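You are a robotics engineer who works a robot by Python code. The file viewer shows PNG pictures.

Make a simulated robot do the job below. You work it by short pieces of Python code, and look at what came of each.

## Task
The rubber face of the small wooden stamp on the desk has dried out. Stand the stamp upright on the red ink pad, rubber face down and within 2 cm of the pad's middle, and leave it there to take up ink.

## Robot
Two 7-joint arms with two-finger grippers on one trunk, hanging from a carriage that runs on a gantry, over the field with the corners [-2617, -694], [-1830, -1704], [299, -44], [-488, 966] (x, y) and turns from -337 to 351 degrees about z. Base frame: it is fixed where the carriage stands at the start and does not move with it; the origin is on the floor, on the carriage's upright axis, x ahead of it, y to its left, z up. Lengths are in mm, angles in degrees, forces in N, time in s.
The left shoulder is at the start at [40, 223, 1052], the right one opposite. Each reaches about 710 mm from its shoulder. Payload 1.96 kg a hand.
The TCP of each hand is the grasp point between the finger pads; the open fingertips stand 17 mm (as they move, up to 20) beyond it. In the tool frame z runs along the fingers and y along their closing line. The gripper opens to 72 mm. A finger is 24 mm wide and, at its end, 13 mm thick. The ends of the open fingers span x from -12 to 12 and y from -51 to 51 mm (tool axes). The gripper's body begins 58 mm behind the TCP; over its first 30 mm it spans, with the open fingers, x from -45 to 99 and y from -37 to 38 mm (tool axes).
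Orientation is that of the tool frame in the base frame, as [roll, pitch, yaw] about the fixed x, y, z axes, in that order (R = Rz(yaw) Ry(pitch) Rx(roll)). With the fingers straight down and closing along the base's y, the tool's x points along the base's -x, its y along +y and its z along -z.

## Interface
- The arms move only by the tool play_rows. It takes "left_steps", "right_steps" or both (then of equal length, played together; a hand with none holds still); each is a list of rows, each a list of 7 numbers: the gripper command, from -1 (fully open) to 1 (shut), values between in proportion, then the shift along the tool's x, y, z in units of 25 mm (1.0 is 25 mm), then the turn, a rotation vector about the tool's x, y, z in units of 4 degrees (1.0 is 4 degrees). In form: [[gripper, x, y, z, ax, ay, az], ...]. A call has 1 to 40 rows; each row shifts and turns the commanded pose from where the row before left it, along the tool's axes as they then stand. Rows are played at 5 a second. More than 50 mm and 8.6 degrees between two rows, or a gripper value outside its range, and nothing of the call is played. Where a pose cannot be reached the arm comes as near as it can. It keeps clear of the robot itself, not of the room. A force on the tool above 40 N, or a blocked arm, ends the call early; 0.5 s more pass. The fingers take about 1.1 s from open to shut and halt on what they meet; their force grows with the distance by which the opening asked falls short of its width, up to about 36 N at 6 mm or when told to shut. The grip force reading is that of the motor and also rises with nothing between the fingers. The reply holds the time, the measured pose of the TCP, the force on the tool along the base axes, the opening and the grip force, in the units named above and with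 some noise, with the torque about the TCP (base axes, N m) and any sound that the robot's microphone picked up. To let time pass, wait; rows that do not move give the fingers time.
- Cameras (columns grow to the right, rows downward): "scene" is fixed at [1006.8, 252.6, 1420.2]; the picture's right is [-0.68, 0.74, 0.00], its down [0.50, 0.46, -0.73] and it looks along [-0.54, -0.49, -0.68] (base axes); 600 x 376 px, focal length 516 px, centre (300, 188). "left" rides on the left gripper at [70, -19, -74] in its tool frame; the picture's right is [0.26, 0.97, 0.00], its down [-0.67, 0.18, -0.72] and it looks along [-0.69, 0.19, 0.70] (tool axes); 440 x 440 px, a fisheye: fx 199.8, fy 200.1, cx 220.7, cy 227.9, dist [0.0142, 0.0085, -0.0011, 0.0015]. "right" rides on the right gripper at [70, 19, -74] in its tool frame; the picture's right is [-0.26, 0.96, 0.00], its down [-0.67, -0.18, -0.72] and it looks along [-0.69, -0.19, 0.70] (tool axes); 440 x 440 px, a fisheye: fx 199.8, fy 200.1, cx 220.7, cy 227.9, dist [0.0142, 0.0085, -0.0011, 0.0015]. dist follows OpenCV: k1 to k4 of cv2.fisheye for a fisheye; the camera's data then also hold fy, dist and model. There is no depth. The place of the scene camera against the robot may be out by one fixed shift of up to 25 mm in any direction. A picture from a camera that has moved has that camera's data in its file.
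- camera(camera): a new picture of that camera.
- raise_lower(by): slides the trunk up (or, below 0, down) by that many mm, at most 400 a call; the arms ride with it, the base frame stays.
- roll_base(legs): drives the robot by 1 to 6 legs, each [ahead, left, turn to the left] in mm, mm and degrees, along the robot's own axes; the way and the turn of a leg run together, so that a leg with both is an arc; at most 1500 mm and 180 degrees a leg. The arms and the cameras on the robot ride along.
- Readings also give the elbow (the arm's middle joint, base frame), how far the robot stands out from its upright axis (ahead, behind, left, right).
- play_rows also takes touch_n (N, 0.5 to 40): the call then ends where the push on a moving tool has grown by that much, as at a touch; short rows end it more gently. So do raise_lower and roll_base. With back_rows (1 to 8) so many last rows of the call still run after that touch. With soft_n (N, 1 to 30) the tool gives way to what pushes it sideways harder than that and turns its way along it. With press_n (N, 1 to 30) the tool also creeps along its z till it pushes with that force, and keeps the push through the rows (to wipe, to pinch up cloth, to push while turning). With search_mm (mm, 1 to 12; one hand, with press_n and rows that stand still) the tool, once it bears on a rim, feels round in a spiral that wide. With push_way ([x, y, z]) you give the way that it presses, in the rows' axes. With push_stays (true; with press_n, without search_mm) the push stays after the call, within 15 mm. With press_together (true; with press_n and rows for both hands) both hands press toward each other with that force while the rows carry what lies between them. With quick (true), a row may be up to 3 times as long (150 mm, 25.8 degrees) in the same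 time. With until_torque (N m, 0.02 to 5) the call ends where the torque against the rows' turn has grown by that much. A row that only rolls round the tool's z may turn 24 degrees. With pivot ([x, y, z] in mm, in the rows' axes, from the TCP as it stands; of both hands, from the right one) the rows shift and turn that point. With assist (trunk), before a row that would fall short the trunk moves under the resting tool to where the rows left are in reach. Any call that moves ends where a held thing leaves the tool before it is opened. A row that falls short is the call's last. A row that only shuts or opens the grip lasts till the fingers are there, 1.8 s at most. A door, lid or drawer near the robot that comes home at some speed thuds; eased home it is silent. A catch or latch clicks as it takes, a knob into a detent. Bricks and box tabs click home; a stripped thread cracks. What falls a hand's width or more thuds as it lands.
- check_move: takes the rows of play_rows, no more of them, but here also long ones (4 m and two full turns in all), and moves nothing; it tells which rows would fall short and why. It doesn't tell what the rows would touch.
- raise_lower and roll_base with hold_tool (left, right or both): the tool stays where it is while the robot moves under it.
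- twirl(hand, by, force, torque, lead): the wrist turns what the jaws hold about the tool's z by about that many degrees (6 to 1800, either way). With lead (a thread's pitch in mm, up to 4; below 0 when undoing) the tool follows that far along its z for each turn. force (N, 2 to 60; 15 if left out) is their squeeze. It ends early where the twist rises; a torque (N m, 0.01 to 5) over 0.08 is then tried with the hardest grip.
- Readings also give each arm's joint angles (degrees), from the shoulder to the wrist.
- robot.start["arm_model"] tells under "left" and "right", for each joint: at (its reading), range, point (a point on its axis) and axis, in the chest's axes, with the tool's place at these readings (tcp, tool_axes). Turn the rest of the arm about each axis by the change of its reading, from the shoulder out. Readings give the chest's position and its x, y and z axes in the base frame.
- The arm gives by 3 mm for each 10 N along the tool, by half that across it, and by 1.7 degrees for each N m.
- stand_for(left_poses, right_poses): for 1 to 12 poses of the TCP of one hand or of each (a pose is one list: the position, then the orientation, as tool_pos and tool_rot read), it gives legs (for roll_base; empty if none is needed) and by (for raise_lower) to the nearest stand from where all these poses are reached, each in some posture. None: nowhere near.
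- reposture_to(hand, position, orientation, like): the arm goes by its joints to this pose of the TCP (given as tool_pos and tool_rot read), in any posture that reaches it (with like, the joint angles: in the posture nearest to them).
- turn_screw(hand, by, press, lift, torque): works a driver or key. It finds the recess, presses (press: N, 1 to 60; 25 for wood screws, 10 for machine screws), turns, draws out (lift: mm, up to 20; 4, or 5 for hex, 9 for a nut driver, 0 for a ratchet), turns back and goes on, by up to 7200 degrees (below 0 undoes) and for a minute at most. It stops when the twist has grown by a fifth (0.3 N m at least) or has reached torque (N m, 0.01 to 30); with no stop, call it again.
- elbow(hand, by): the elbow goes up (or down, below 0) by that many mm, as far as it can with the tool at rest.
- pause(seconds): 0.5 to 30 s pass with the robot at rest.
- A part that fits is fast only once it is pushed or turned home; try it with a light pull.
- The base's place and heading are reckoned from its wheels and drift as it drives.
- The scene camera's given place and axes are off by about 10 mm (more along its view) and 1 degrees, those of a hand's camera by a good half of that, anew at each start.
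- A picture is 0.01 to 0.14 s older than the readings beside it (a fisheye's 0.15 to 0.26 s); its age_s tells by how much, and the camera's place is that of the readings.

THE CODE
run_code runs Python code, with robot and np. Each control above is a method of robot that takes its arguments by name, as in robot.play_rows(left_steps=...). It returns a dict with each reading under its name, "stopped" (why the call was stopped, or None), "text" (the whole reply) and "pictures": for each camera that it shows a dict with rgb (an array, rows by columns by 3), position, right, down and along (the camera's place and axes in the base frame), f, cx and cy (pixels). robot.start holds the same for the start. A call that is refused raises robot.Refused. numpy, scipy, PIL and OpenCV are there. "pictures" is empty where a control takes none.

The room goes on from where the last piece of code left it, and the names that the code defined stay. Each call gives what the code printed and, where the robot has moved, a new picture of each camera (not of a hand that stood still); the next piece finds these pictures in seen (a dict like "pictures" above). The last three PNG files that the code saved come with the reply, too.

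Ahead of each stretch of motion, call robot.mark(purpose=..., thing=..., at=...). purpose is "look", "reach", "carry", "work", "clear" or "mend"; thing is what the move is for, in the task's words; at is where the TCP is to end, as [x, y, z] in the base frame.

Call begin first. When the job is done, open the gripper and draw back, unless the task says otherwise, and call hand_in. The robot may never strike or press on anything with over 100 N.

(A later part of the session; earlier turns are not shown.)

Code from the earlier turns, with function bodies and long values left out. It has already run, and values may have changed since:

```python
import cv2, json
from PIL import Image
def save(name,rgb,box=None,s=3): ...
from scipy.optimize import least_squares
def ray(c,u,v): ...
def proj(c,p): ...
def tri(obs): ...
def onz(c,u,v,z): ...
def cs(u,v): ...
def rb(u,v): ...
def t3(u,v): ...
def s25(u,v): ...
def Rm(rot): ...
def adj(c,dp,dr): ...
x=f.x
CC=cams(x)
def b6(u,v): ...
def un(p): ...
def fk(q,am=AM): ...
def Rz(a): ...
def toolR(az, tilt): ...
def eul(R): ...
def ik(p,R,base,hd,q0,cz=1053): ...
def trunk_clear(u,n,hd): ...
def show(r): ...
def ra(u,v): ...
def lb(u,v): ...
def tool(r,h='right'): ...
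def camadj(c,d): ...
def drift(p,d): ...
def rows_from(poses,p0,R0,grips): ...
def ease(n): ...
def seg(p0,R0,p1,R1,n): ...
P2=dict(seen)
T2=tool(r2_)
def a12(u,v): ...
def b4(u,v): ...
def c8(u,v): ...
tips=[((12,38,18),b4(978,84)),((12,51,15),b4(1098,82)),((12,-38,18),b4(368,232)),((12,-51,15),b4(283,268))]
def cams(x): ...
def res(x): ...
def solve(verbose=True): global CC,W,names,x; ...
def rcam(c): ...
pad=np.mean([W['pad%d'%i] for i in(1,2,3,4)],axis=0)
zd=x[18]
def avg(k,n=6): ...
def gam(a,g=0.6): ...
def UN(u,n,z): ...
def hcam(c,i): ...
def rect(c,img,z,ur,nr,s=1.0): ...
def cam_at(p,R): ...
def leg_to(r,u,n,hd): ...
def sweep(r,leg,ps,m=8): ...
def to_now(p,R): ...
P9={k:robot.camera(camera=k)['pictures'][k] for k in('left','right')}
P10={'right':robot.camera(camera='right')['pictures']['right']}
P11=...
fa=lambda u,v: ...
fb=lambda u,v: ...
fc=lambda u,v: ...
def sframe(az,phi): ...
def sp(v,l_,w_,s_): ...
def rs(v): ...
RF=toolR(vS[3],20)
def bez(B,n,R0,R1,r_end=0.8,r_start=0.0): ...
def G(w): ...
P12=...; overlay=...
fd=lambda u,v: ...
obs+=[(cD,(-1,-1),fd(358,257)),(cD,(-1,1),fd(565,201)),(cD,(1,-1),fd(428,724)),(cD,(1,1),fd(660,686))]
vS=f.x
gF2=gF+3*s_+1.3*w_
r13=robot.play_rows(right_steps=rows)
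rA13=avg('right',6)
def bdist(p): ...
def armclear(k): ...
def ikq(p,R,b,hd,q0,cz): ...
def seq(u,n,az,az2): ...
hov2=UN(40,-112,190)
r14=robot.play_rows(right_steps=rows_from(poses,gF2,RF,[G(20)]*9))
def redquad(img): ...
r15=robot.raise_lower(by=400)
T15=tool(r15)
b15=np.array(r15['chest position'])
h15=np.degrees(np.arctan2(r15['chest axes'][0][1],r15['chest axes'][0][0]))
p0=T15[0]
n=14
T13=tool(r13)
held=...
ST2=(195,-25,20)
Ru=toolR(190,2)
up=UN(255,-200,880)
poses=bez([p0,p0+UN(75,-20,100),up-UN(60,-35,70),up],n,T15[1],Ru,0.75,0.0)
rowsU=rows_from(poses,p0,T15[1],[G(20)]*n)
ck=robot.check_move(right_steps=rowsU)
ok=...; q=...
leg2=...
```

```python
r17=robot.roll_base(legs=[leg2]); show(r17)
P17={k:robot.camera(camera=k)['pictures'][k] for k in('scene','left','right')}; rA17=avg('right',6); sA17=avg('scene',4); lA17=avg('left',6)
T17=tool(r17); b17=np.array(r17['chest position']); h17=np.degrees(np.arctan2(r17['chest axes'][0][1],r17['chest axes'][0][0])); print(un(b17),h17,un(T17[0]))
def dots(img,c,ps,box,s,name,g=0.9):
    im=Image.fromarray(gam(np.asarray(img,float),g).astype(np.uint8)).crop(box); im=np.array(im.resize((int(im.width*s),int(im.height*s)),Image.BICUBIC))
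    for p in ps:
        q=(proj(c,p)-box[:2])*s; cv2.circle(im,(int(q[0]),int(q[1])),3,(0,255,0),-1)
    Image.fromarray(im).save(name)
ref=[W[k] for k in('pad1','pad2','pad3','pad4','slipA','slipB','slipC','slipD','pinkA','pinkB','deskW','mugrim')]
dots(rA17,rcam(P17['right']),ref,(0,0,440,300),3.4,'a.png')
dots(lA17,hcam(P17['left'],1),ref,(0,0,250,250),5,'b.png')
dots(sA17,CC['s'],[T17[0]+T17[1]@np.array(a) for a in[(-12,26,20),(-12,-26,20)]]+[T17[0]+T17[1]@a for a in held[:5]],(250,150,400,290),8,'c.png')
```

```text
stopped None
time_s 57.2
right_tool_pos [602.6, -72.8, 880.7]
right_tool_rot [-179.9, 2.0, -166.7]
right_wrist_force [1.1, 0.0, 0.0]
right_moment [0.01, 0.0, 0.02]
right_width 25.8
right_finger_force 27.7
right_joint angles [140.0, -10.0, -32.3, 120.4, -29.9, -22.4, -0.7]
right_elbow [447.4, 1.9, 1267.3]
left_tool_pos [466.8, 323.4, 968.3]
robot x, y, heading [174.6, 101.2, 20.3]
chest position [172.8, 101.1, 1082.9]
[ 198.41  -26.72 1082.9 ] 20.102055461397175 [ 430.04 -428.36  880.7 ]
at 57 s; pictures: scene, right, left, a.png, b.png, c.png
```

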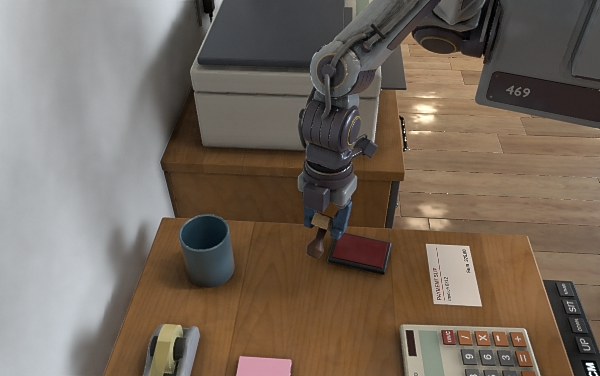

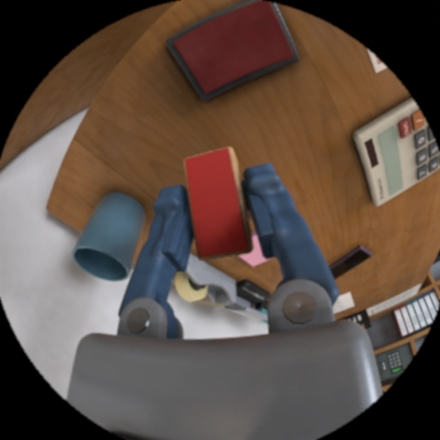

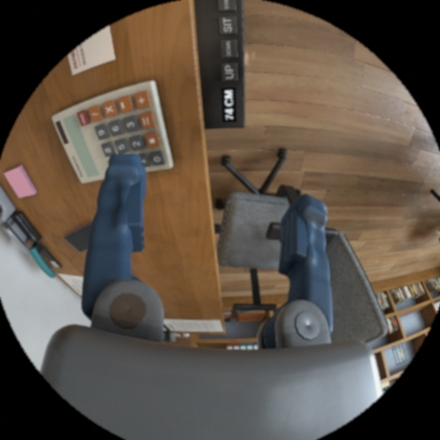

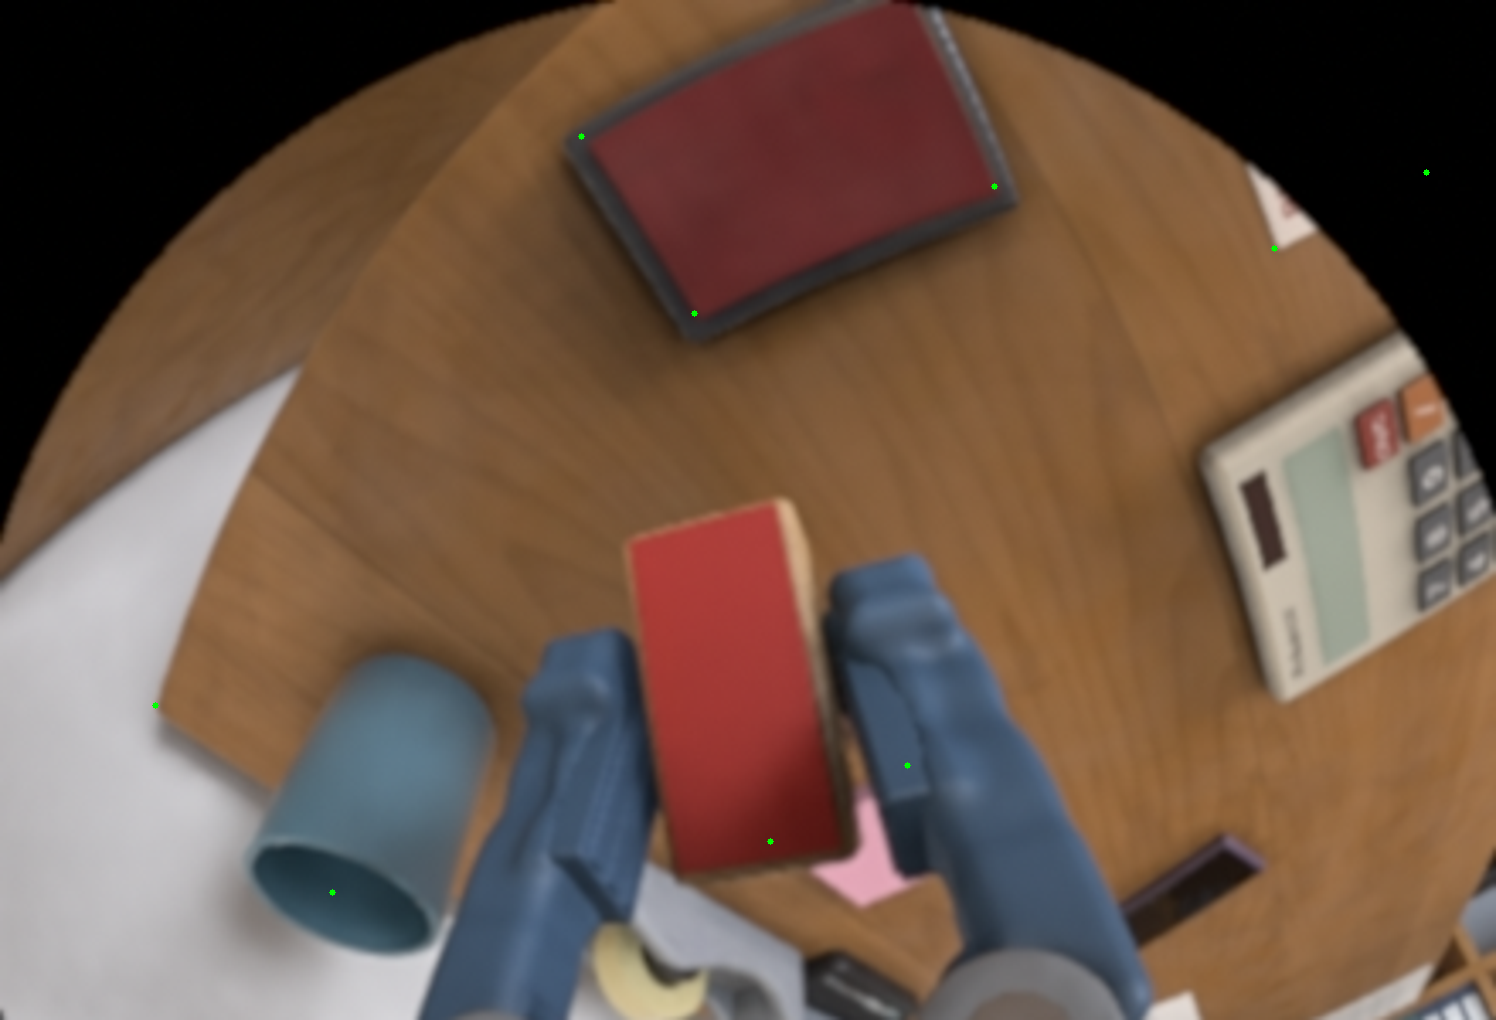

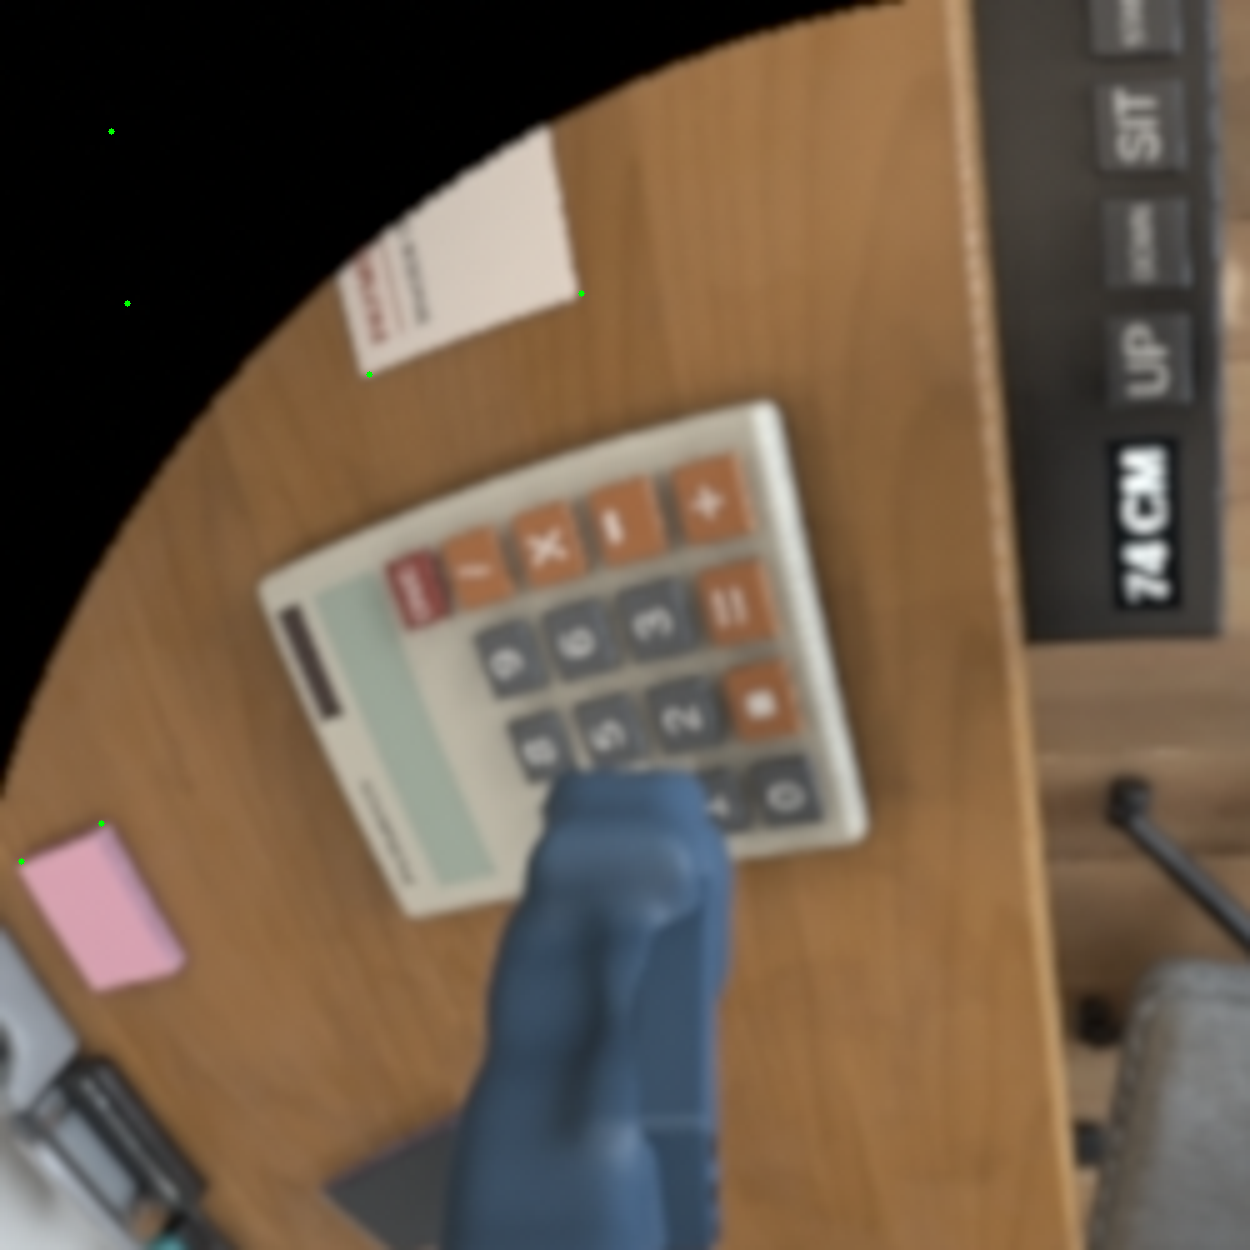

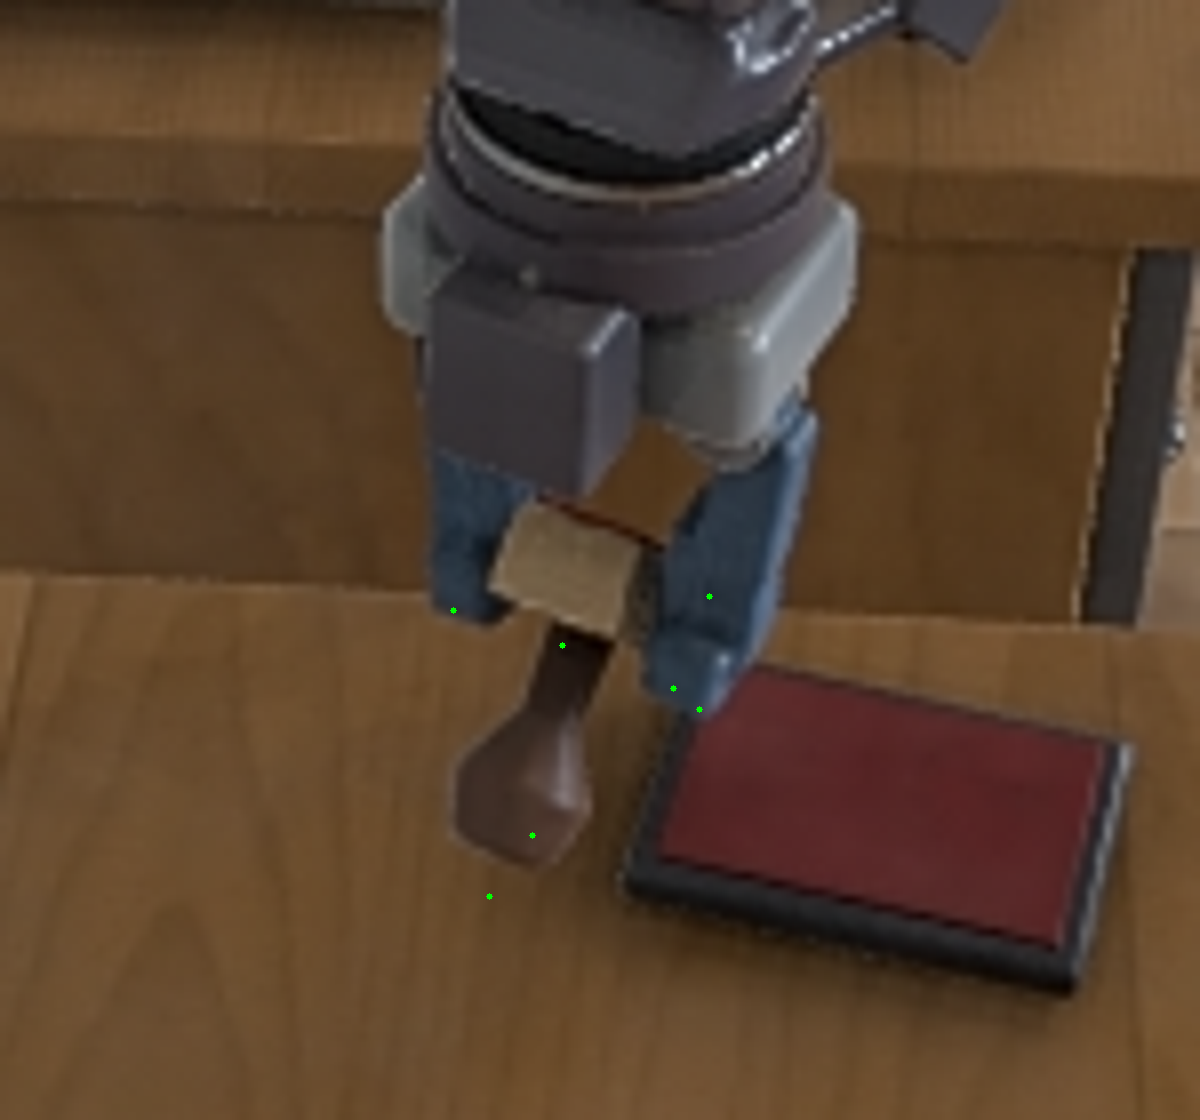

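```python
AZ1=225; AZ2=295.6; RD=toolR(AZ1,20); dn=UN(400,-485,zd+36)
p0=T17[0]; n=10
poses=bez([p0,p0+UN(-12,-25,-20),dn+[0,0,50],dn+[0,0,8]],n,T17[1],RD,0.85)
rowsD=rows_from(poses,p0,T17[1],[G(20)]*n); print(np.max(np.linalg.norm(np.array(rowsD)[:,4:],axis=1))*4)
tip=dn+19*RD[:,2]+[0,0,4]
far=[(dn,RD)]+[(tip-19*toolR(AZ1,a)[:,2],toolR(AZ1,a)) for a in(5,-10,-25,-40,-55,-65)]
pl=np.array([pad[0],pad[1],pad[2]+13])-19*toolR(AZ2,43)[:,2]
g2=far[-1][0]
for s,dz in[(0,25),(0.15,55),(0.3,75),(0.45,85),(0.6,85),(0.75,75),(0.9,55),(1,25),(1,0)]:
    far.append((g2+(pl-g2)*s+[0,0,dz],toolR(AZ1+(AZ2-AZ1)*s,-65+108*s)))
print(robot.check_move(right_steps=rowsD+rows_from(far,poses[-1][0],RD,[G(20)]*len(far)))['text'])
q=np.array(r17['right_joint angles'])
for p,R in poses[1::2]+far:
    q,e,k=ikq(p,R,b17,h17,q,b17[2]); print(un(p).round(),q.round(),round(e,1),'arm',round(armclear(k)),'elbow',un(k[3]).round())
```

```text
6.364048677606277
every row is in reach
[ 426. -437.  873.] [140.  -5. -31. 121. -27. -19.  -9.] 0.0 arm 90 elbow [ 347. -298. 1268.]
[ 415. -457.  852.] [137.   1. -35. 122. -29. -10. -26.] 0.0 arm 90 elbow [ 346. -332. 1257.]
[ 405. -475.  822.] [131.  10. -38. 120. -34.  -2. -45.] 0.0 arm 90 elbow [ 344. -375. 1233.]
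[ 401. -484.  793.] [125.  17. -38. 117. -38.   2. -56.] 0.0 arm 90 elbow [ 342. -404. 1205.]
[ 400. -485.  781.] [122.  18. -36. 115. -38.   4. -56.] 0.0 arm 90 elbow [ 344. -410. 1194.]
[ 400. -485.  773.] [121.  19. -35. 114. -38.   5. -56.] 0.0 arm 90 elbow [ 346. -413. 1187.]
[ 405. -484.  778.] [120.   8. -33. 110. -29.  -9. -43.] 0.0 arm 90 elbow [ 374. -371. 1192.]
[ 410. -484.  778.] [117.   1. -31. 101. -22. -25. -34.] 0.0 arm 90 elbow [ 393. -345. 1178.]
[ 414. -483.  776.] [110.  -2. -29.  89. -17. -44. -29.] 0.0 arm 90 elbow [ 408. -332. 1151.]
[ 419. -483.  773.] [102.  -4. -28.  75. -13. -63. -27.] 0.0 arm 90 elbow [ 417. -328. 1112.]
[ 422. -482.  770.] [ 90.  -3. -29.  56. -10. -83. -26.] 0.0 arm 80 elbow [ 416. -330. 1058.]
[ 424. -482.  767.] [ 79.  -1. -31.  38.  -8. -99. -27.] 0.0 arm 51 elbow [ 404. -339. 1011.]
[ 424. -482.  792.] [ 85.  -3. -33.  47. -10. -97. -27.] 0.0 arm 76 elbow [ 414. -331. 1039.]
[ 416. -467.  823.] [105. -17. -36.  82. -17. -67. -31.] 0.0 arm 90 elbow [ 425. -271. 1128.]
[ 409. -452.  844.] [121. -22. -33. 104. -18. -44. -44.] 0.1 arm 90 elbow [ 407. -242. 1189.]
[ 401. -437.  856.] [134. -16. -27. 119. -17. -27. -61.] 0.1 arm 90 elbow [ 377. -257. 1241.]
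[ 394. -422.  857.] [141.  -4. -28. 127. -21. -17. -81.] 0.0 arm 90 elbow [ 345. -303. 1269.]
[ 386. -406.  848.] [ 140.    9.  -33.  127.  -31.  -18. -101.] 0.0 arm 90 elbow [ 322. -361. 1264.]
[ 379. -391.  830.] [ 134.   23.  -34.  120.  -40.  -27. -116.] 0.0 arm 90 elbow [ 309. -417. 1228.]
[ 374. -381.  800.] [ 123.   32.  -28.  110.  -44.  -35. -121.] 0.0 arm 80 elbow [ 307. -451. 1179.]
[ 374. -381.  775.] [ 117.   33.  -25.  107.  -44.  -33. -122.] 0.0 arm 64 elbow [ 311. -458. 1156.]
at 57 s; pictures: scene
```

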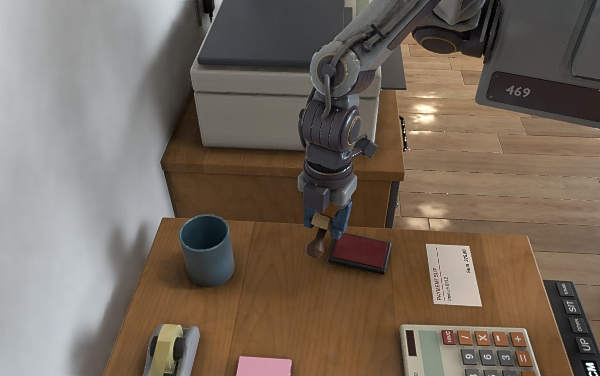

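```python
robot.mark(purpose="mend",thing="small wooden stamp, laid on the desk for a new grip",at=[float(v) for v in dn])
r18=robot.play_rows(right_steps=rowsD); print(r18['stopped'],r18['right_tool_pos'],r18['right_wrist_force'])
if not r18['stopped']:
    step=list(map(float,RD.T@np.array([0,0,-1.3])/25))
    r19=robot.play_rows(right_steps=[[G(20)]+step+[0,0,0]]*11,touch_n=2.5); show(r19); print(dn)
    save('a.png',avg('scene',3),(220,200,400,330),7)
```

```text
None [613.9, -135.3, 780.7] [-0.1, 0.0, 0.1]
stopped stopped in row 5 (right hand): the force on the tool changed by as much as was asked; the commanded pose now lies on the row's line, as far along as the tool got
time_s 61.1
right_tool_pos [612.7, -133.6, 777.3]
right_tool_rot [-179.9, 19.9, -135.1]
right_wrist_force [-0.4, 0.4, -1.0]
right_moment [-0.01, -0.01, -0.01]
right_width 25.8
right_finger_force 27.5
right_joint angles [119.9, 15.8, -38.2, 114.9, -41.7, 5.0, -54.6]
right_elbow [530.3, -98.7, 1188.8]
left_tool_pos [467.0, 323.5, 968.2]
robot x, y, heading [175.1, 101.1, 20.3]
chest position [173.0, 101.1, 1082.8]
EXTRA right joints allow a turn about the tool's z of [250.0, -130.0]
EXTRA stopped in row 5 (right hand) the force on the tool changed by as much as was asked; the commanded pose now lies on the row's line, as far along as the tool got
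[ 613.8  -135.92  772.72]
at 61 s; pictures: scene, right, a.png
```

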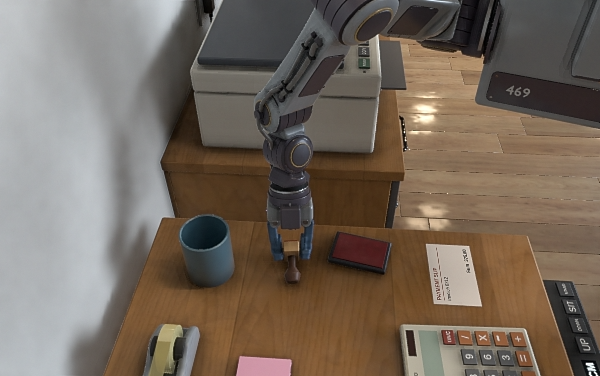

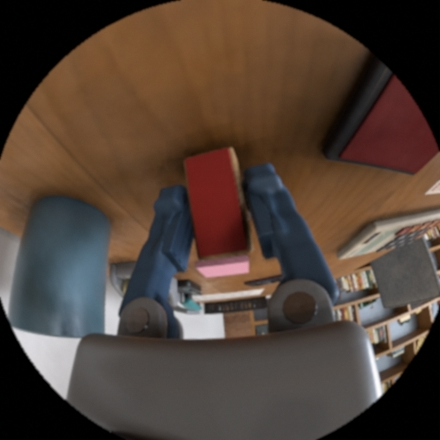

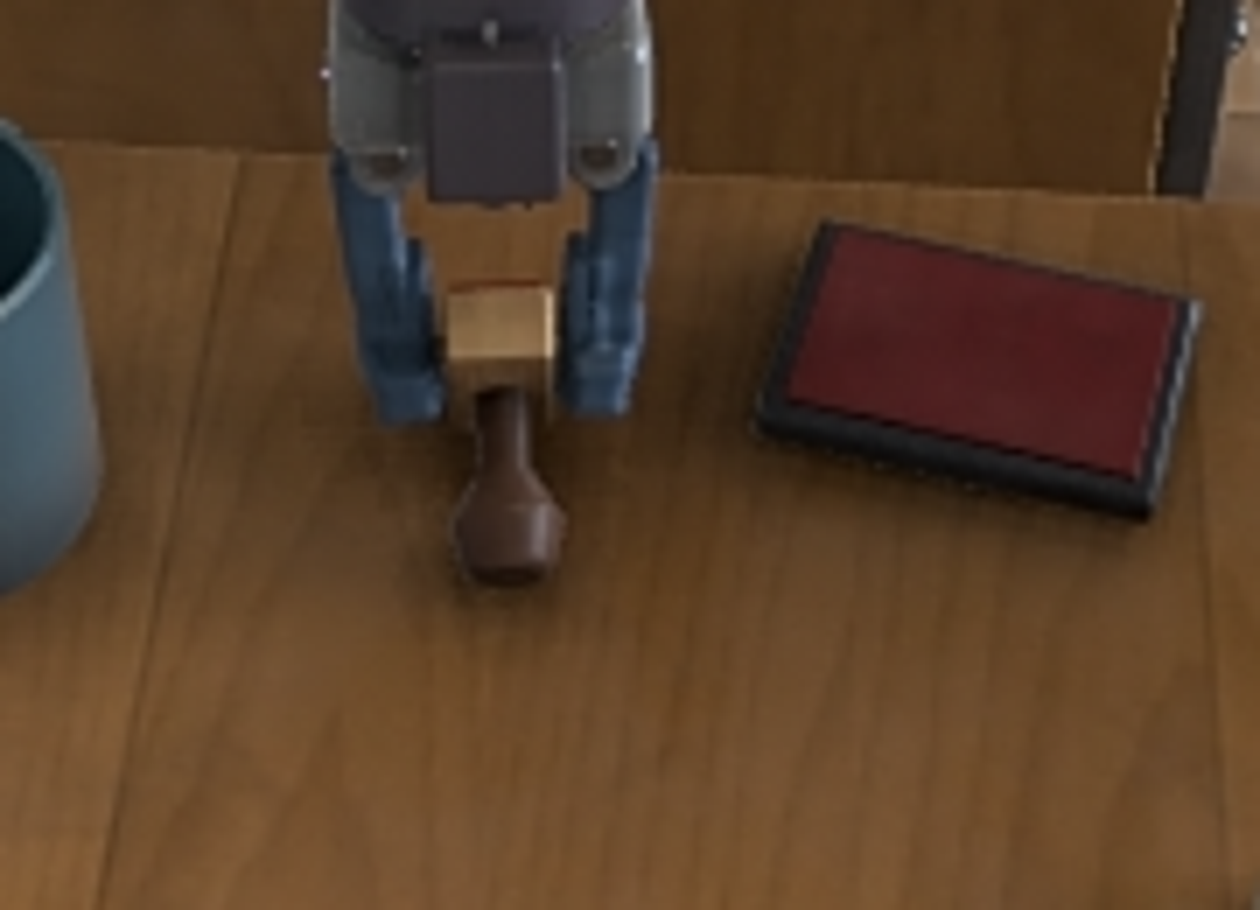

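```python
r20=robot.play_rows(right_steps=[[G(52),0,0,0,0,0,0]]); show(r20)
P20={k:robot.camera(camera=k)['pictures'][k] for k in('scene','right')}; rA20=avg('right',6); sA20=avg('scene',6)
save('a.png',gam(sA20,0.8),(255,215,335,300),13)
save('b.png',gam(rA20,0.8),(120,110,340,320),5)
```

```text
stopped None
time_s 62.1
right_tool_pos [612.9, -133.8, 777.4]
right_tool_rot [-179.8, 19.9, -135.1]
right_wrist_force [1.4, 0.0, 0.4]
right_moment [0.01, -0.02, 0.0]
right_width 51.5
right_finger_force 0.1
right_joint angles [119.9, 15.8, -38.2, 114.8, -41.7, 5.0, -54.6]
right_elbow [526.7, -99.4, 1187.6]
left_tool_pos [467.1, 323.5, 968.3]
robot x, y, heading [175.1, 101.1, 20.3]
chest position [173.1, 101.1, 1082.9]
EXTRA left_mean force [-0.08, 0.08, 0.08]
EXTRA right_mean force [-0.08, 0.11, -0.21]
EXTRA right joints allow a turn about the tool's z of [250.0, -130.0]
at 62 s; pictures: scene, right, a.png, b.png
```

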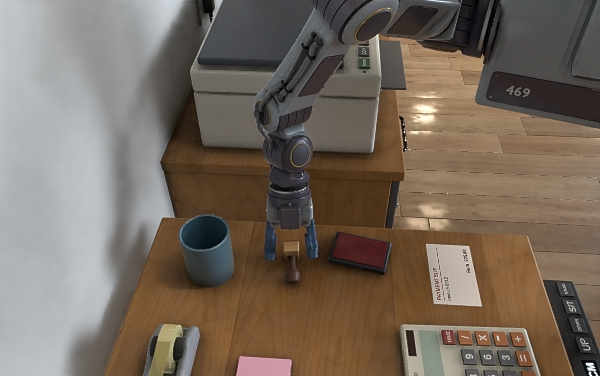

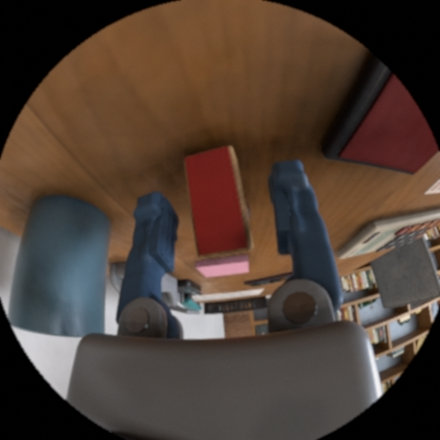

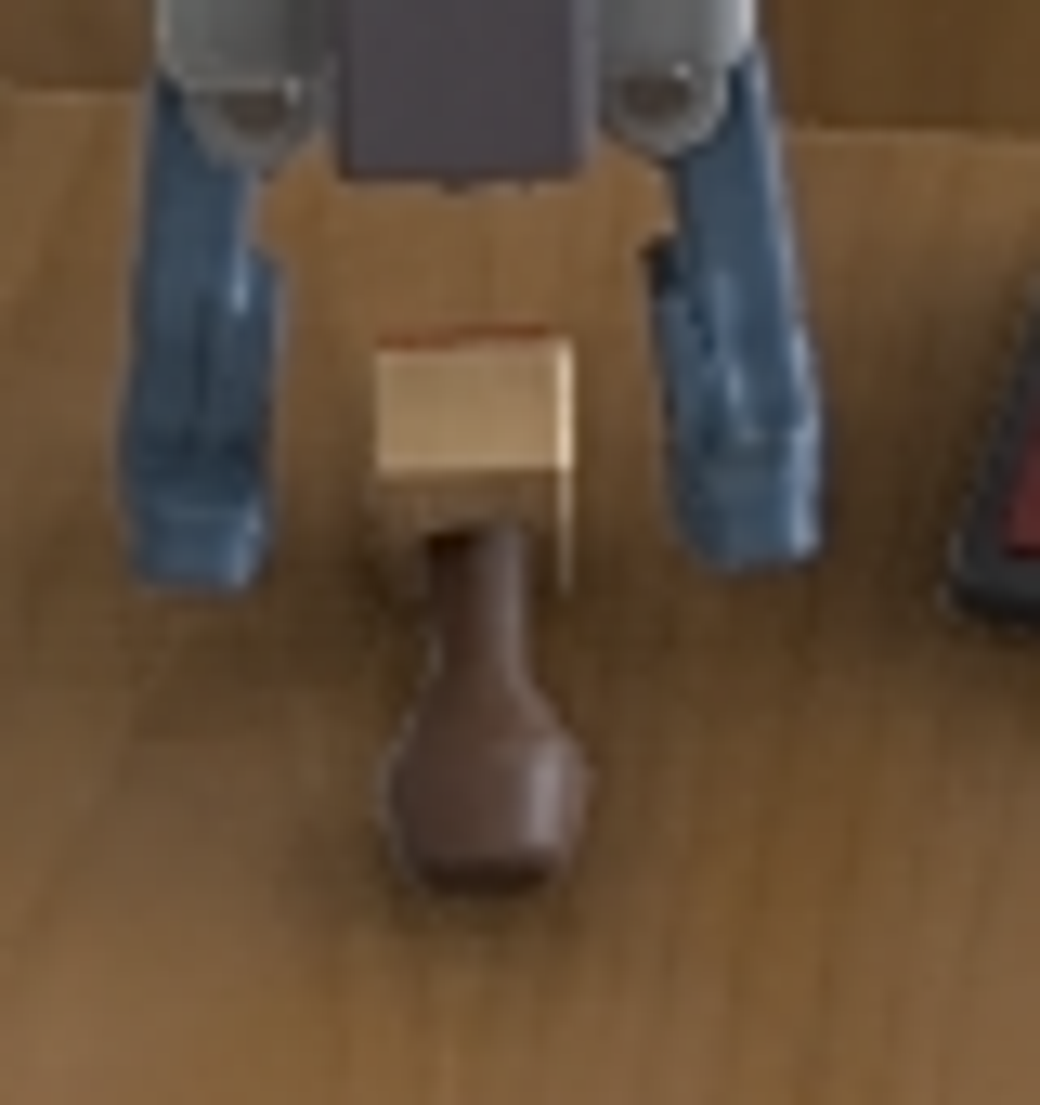

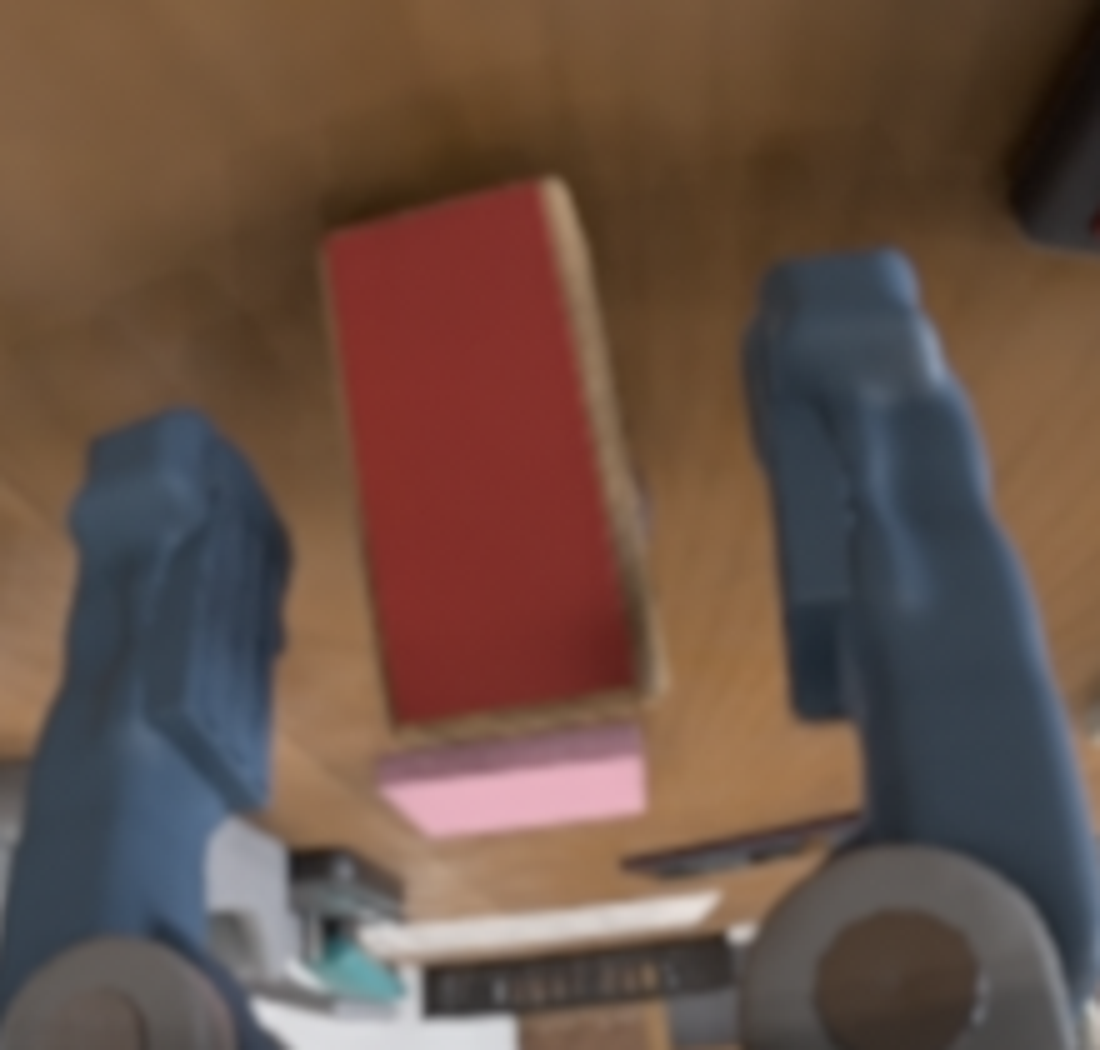

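```python
T20=tool(r20); zd=740.0
hh=Rz(AZ1)@np.array([1.,0,0])
vD=np.r_[(T20[0]+2.8*hh)[:2],zd+29,AZ1,18,24,10.5]
tip0=T20[0]+19*RD[:,2]; tip1=sp(vD,0,0,13); print(tip0,tip1)
n=16; poses=[]
for s in ease(n):
    R=toolR(AZ1,20-85*s); poses.append((tip0+(tip1-tip0)*s-19*R[:,2],R))
rows=rows_from(poses,T20[0],RD,[G(52)]*n)
print('lowest body z',min((p+R@np.array([-45,0,-58]))[2] for p,R in poses)-zd)
ck=robot.check_move(right_steps=rows); print(ck['text'])
gD,RgD=poses[-1]
if ck['text'].startswith('every'):
    robot.mark(purpose="mend",thing="small wooden stamp, new grip on its block",at=[float(v) for v in gD])
    r21=robot.play_rows(right_steps=rows); show(r21); print(gD,eul(RgD))
    P21={k:robot.camera(camera=k)['pictures'][k] for k in('scene','right')}; rA21=avg('right',6)
    overlay(rA21,rcam(P21['right']),vD,(120,110,340,340),5,'a.png')
```

```text
[ 617.5  -129.2   759.55] [ 619.66 -127.04  764.98]
lowest body z 16.740534810510326
every row is in reach
stopped None
time_s 65.8
right_tool_pos [630.4, -115.5, 773.6]
right_tool_rot [-179.7, -64.9, -135.4]
right_wrist_force [-0.2, 0.1, 0.3]
right_moment [-0.01, -0.01, 0.01]
right_width 51.5
right_finger_force 0.1
right_joint angles [81.0, -0.7, -31.1, 39.3, -12.9, -99.5, -22.5]
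right_elbow [529.8, -16.6, 1019.4]
left_tool_pos [467.1, 323.4, 968.3]
robot x, y, heading [175.1, 101.1, 20.3]
chest position [173.1, 101.1, 1082.9]
EXTRA right joints allow a turn about the tool's z of [250.0, -180.0]
[ 631.84 -114.86  773.01] [-180.  -65. -135.]
at 66 s; pictures: scene, right, a.png
```

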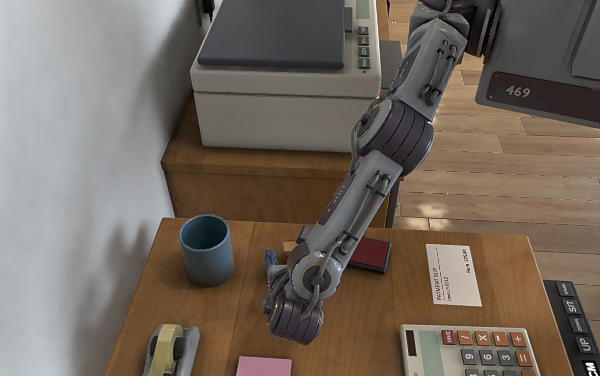

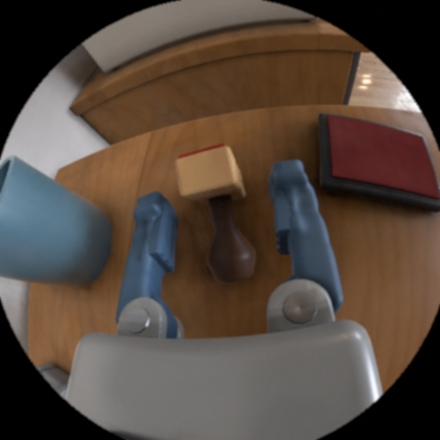

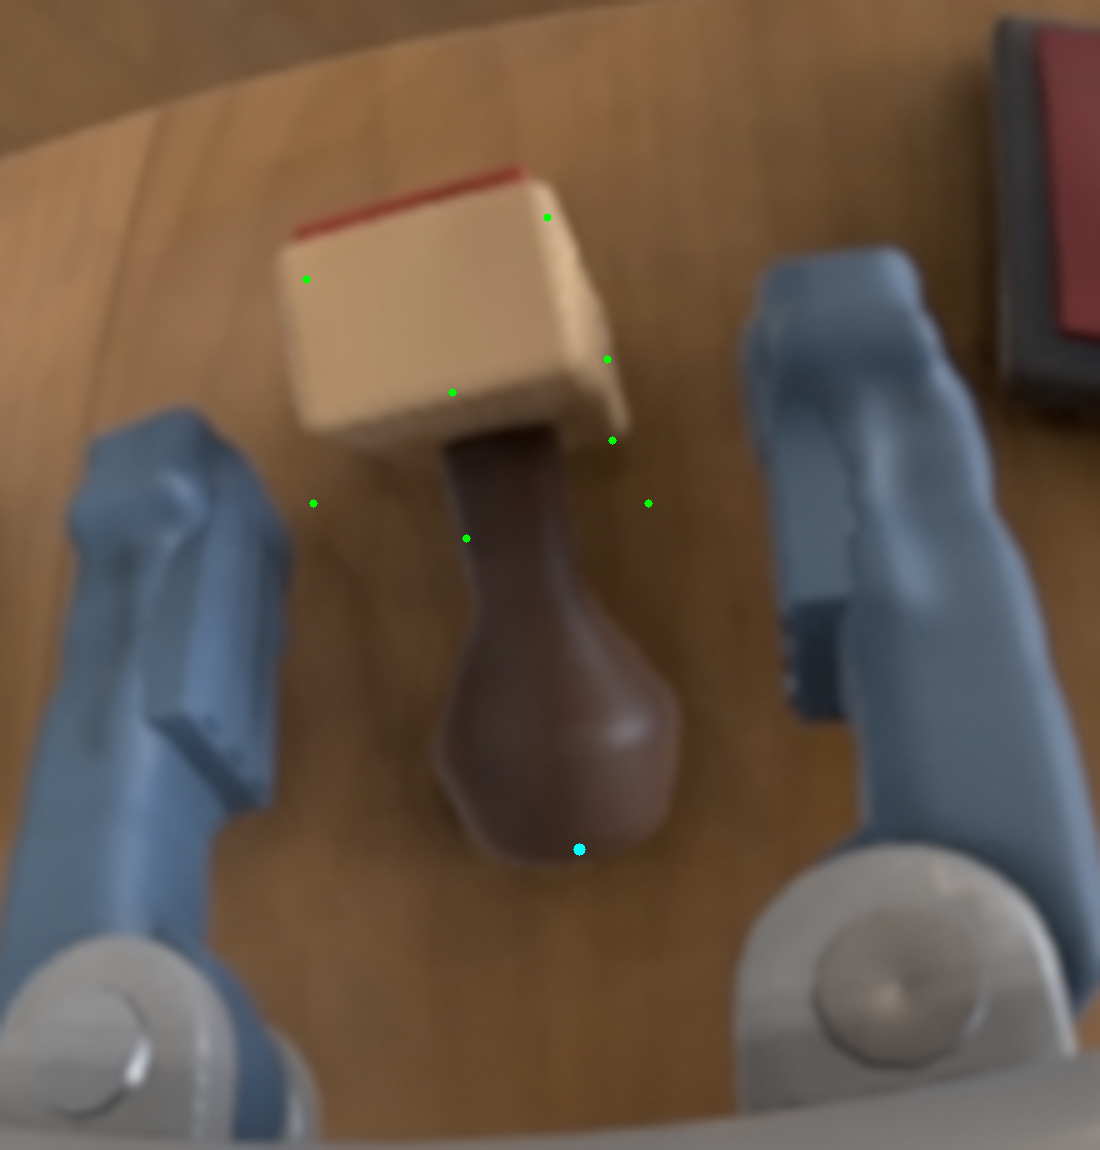

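```python
T21=tool(r21)
ob=[]
for Pk,key,lst in[(P20,'D',[((-1,-1),fd(329,239)),((-1,1),fd(541,180)),((1,-1),fd(394,728)),((1,1),fd(632,689))]),(P21,'D',[((1,-1),fd(295,231)),((1,1),fd(521,167))]),
 (P11,'F',[(a,b) for c,a,b in obs[:4]]),(P10,'F',[(a,b) for c,a,b in obs[4:8]]),(P12,'F',[(a,b) for c,a,b in obs[8:12]])]:
    for a,uv in lst: ob.append((Pk['right'],key,'rub',a,uv))
ob+=[(P21['right'],'D','bot',(1,-1),fd(277,252)),(P21['right'],'D','bot',(1,1),fd(541,181)),(P21['right'],'D','top',(1,-1),fd(305,432)),(P21['right'],'D','top',(1,1),fd(575,365)),(P21['right'],'D','top',(-1,1),fd(628,428)),(P21['right'],'D','knob',(0,0),fd(560,735)),(P9['right'],'F','knob',(0,0),fc(505,700)),(P9['right'],'F','rub',(0,0),fc(395,375))]
def camv(c,y):
    c=camadj(c,y[:6]); c['f']*=1+y[6]/100; c['fy']*=1+y[6]/100; return c
def unpack(v):
    lr,wr,lb_,wb,s1,sb,sk,phi,dz=v[7:16]; h0=lb_*np.cos(np.radians(phi))+sb*np.sin(np.radians(phi))-0.4
    return lr,wr,lb_,wb,s1,sb,sk,phi,h0,{'D':np.r_[v[16],v[17],zd+h0+dz,v[18],phi],'F':np.r_[v[19],v[20],h0+dz,v[21],phi]}
y0=np.r_[x[12:18],x[25]]
def rs2(v):
    lr,wr,lb_,wb,s1,sb,sk,phi,h0,VV=unpack(v); r=list((v[:7]-y0)/[2,2,4,0.3,0.3,0.3,0.7])+[v[15]/1.5,(wb-12.7)/0.4,(lb_-lr-(wb-wr))/0.3,(h0-sk*np.sin(np.radians(phi))-12.5)/0.7]
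    for c,key,t,(a,b),uv in ob:
        p={'rub':(a*lr,b*wr,0),'bot':(a*lb_,b*wb,s1),'top':(a*lb_,b*wb,sb),'knob':(0,0,sk)}[t]
        r+=list((proj(camv(c,v[:7]),sp(VV[key],*p))-uv)/(1.0 if t!='knob' else 1.5))
    for p,uv in tips: r+=list((proj(camv(P2['right'],v[:7]),T2[0]+T2[1]@np.array(p))-uv)/4)
    return np.array(r)
v0=np.r_[y0,24,10.5,25.5,12.5,2,18,52,18,0,vD[0],vD[1],225,vS[0],vS[1],158]
f=least_squares(rs2,v0); v=f.x; print(f.cost,len(f.fun)-len(v)); print('cam',v[:7],'was',y0); print('lr,wr,lb,wb,s1,sb,sk,phi,dz',v[7:16]); print(np.round(f.fun,1))
VV=unpack(v)[-1]; vD2=VV['D']; print(vD2,vD[:5]); l_,w_,s_=sframe(vD2[3],vD2[4])
for b in[(0,0,19),(12,0,19),(-12,0,19),(0,0,0)]:
    d=T21[0]+T21[1]@np.array(b)-vD2[:3]; print(b,'l,w,s',np.array([d@l_,d@w_,d@s_]))
```

```text
25.058558758036632 49
cam [-0.24  1.53 13.27  0.02  0.21 -0.26 -1.  ] was [ 0.38  0.   17.11 -0.07 -0.09 -0.52 -0.73]
lr,wr,lb,wb,s1,sb,sk,phi,dz [23.08 10.42 24.95 12.17  2.21 18.48 51.09 20.19  2.59]
[-0.3  0.8 -1.   0.3  1.   0.8 -0.4  1.7 -1.3  0.4 -1.1 -0.3 -0.4 -0.7  0.3  0.9 -1.4  0.3 -1.4  0.2  0.1 -0.1  0.5  0.4  0.6  0.7  0.9  0.4 -0.6  0.5 -0.9
  0.1  0.4  0.5  0.9  0.  -0.6  0.4 -0.9 -0.9 -0.9 -0.3 -0.5  0.1  1.9  0.2  1.8 -0.6  0.3  0.3 -0.2 -0.6 -0.5  1.5 -0.4 -1.2  1.8 -0.9 -0.2 -0.2 -0.8 -0.
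 -0.4 -1.   0.5 -1.8  0.4  1.4 -0.6  1.6 -0.6]
[ 607.98 -140.82  771.98  225.47   20.19] [ 610.92 -135.78  769.    225.     18.  ]
(0, 0, 19) l,w,s [-0.33  1.93 17.77]
(12, 0, 19) l,w,s [8.12 2.01 9.25]
(-12, 0, 19) l,w,s [-8.77  1.86 26.3 ]
(0, 0, 0) l,w,s [13.17  1.77 31.14]
at 66 s; pictures: none, as the robot has not moved
```

```python
dsh=-5.0*s_-1.4*w_
gD2=gD+dsh
rows=rows_from([(gD+dsh*0.6,RgD),(gD2,RgD)],gD,RgD,[G(44),G(36)])+[[G(20),0,0,0,0,0,0],[G(20),0,0,0,0,0,0]]
r22=robot.play_rows(right_steps=rows); show(r22)
P22={k:robot.camera(camera=k)['pictures'][k] for k in('scene','right')}; rA22=avg('right',6)
yc=v[:7].copy(); lr,wr,lb_,wb,s1,sb,sk,phi,h0,_=unpack(v)
def model(vv): return [sp(vv,a*lr,b*wr,0) for a in(-1,1) for b in(-1,1)]+[sp(vv,a*lb_,b*wb,sb) for a in(-1,1) for b in(-1,1)]+[sp(vv,0,0,sk)]
dots(rA22,camv(P22['right'],yc),model(vD2),(120,110,340,340),5,'a.png',0.8)
T22=tool(r22)
for b in[(0,0,19),(12,0,19),(0,0,0)]:
    d=T22[0]+T22[1]@np.array(b)-vD2[:3]; print(b,'l,w,s',np.array([d@l_,d@w_,d@s_]))
```

```text
stopped None
time_s 67.7
right_tool_pos [629.8, -119.9, 774.2]
right_tool_rot [-179.5, -64.9, -135.5]
right_wrist_force [-0.5, 0.7, 0.4]
right_moment [0.01, 0.0, -0.02]
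right_width 25.9
right_finger_force 27.1
right_joint angles [81.8, -0.8, -31.7, 41.2, -13.5, -98.3, -22.5]
right_elbow [528.4, -15.7, 1019.0]
left_tool_pos [467.1, 323.5, 968.3]
robot x, y, heading [175.1, 101.1, 20.3]
chest position [173.1, 101.1, 1082.9]
EXTRA left_mean force [0.18, -0.15, 0.74]
EXTRA right_mean force [-0.15, 0.05, 0.45]
EXTRA right joints allow a turn about the tool's z of [250.0, -180.0]
(0, 0, 19) l,w,s [-0.99 -0.76 14.23]
(12, 0, 19) l,w,s [ 7.45 -0.67  5.7 ]
(0, 0, 0) l,w,s [12.51 -0.89 27.6 ]
at 68 s; pictures: scene, right, a.png
```

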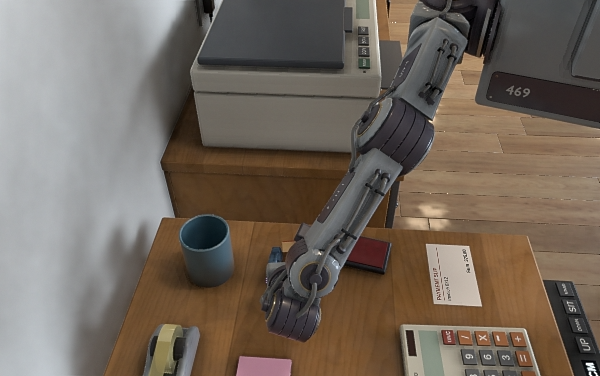

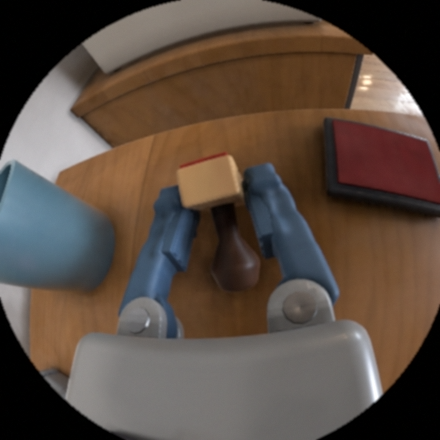

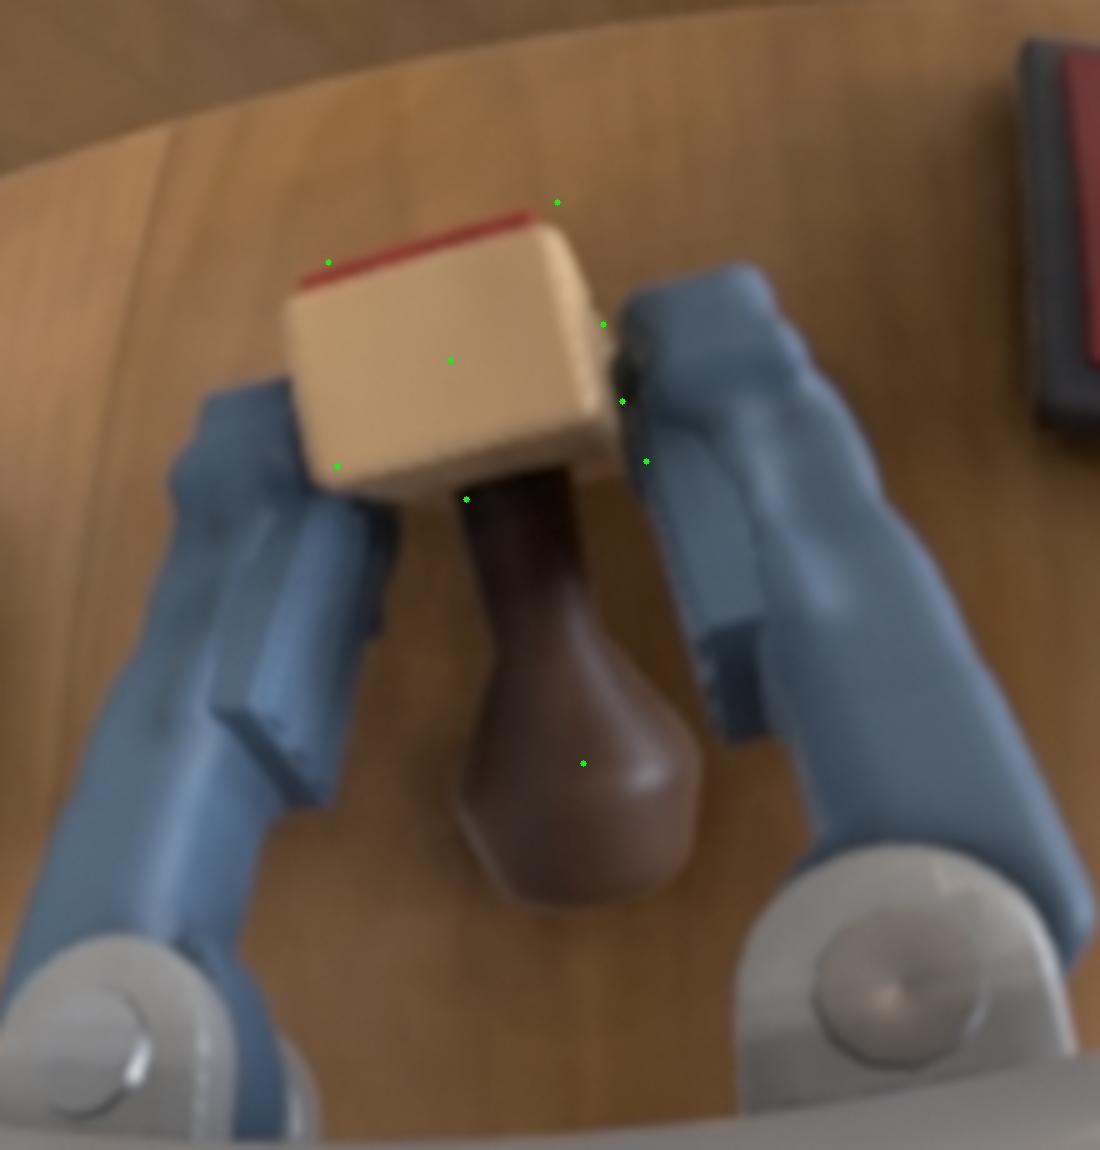

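```python
c22=camv(P22['right'],yc)
ob2=[((lr,-wr,0),fd(300,281)),((lr,wr,0),fd(529,211)),((lb_,-wb,s1),fd(283,303)),((lb_,wb,s1),fd(551,226)),((lb_,-wb,sb),fd(315,487)),((lb_,wb,sb),fd(590,414)),((0,0,sk),fd(578,785))]
f=least_squares(lambda w:np.concatenate([(proj(c22,sp(w,*p))-uv) for p,uv in ob2]+[[(w[2]-vD2[2])/1.0,(w[4]-vD2[4])/0.5]]),vD2); vH=f.x; print(vH,vD2,np.round(f.fun,1))
lH,wH,sH=sframe(vH[3],vH[4]); faceT=T22[1].T@(vH[:3]-T22[0]); sT=T22[1].T@sH; lT=T22[1].T@lH
print('face in tool',faceT,'s in tool',sT,'alpha',np.degrees(np.arccos(-sT[2])))
save('a.png',gam(rA22,0.8),(310,100,440,230),8)
save('b.png',gam(rA17,0.8),(155,0,315,110),7)
```

```text
[ 611.02 -141.77  772.38  227.3    19.83] [ 607.98 -140.82  771.98  225.47   20.19] [ 0.   0.2 -0.1  0.7 -0.9  0.5  0.2 -0.2 -0.2 -0.   1.8 -0.1 -1.1 -1.2  0.4 -0.7]
face in tool [10.54 -2.2  26.8 ] s in tool [-0.71  0.04 -0.71] alpha 44.98316073403667
at 68 s; pictures: a.png, b.png
```

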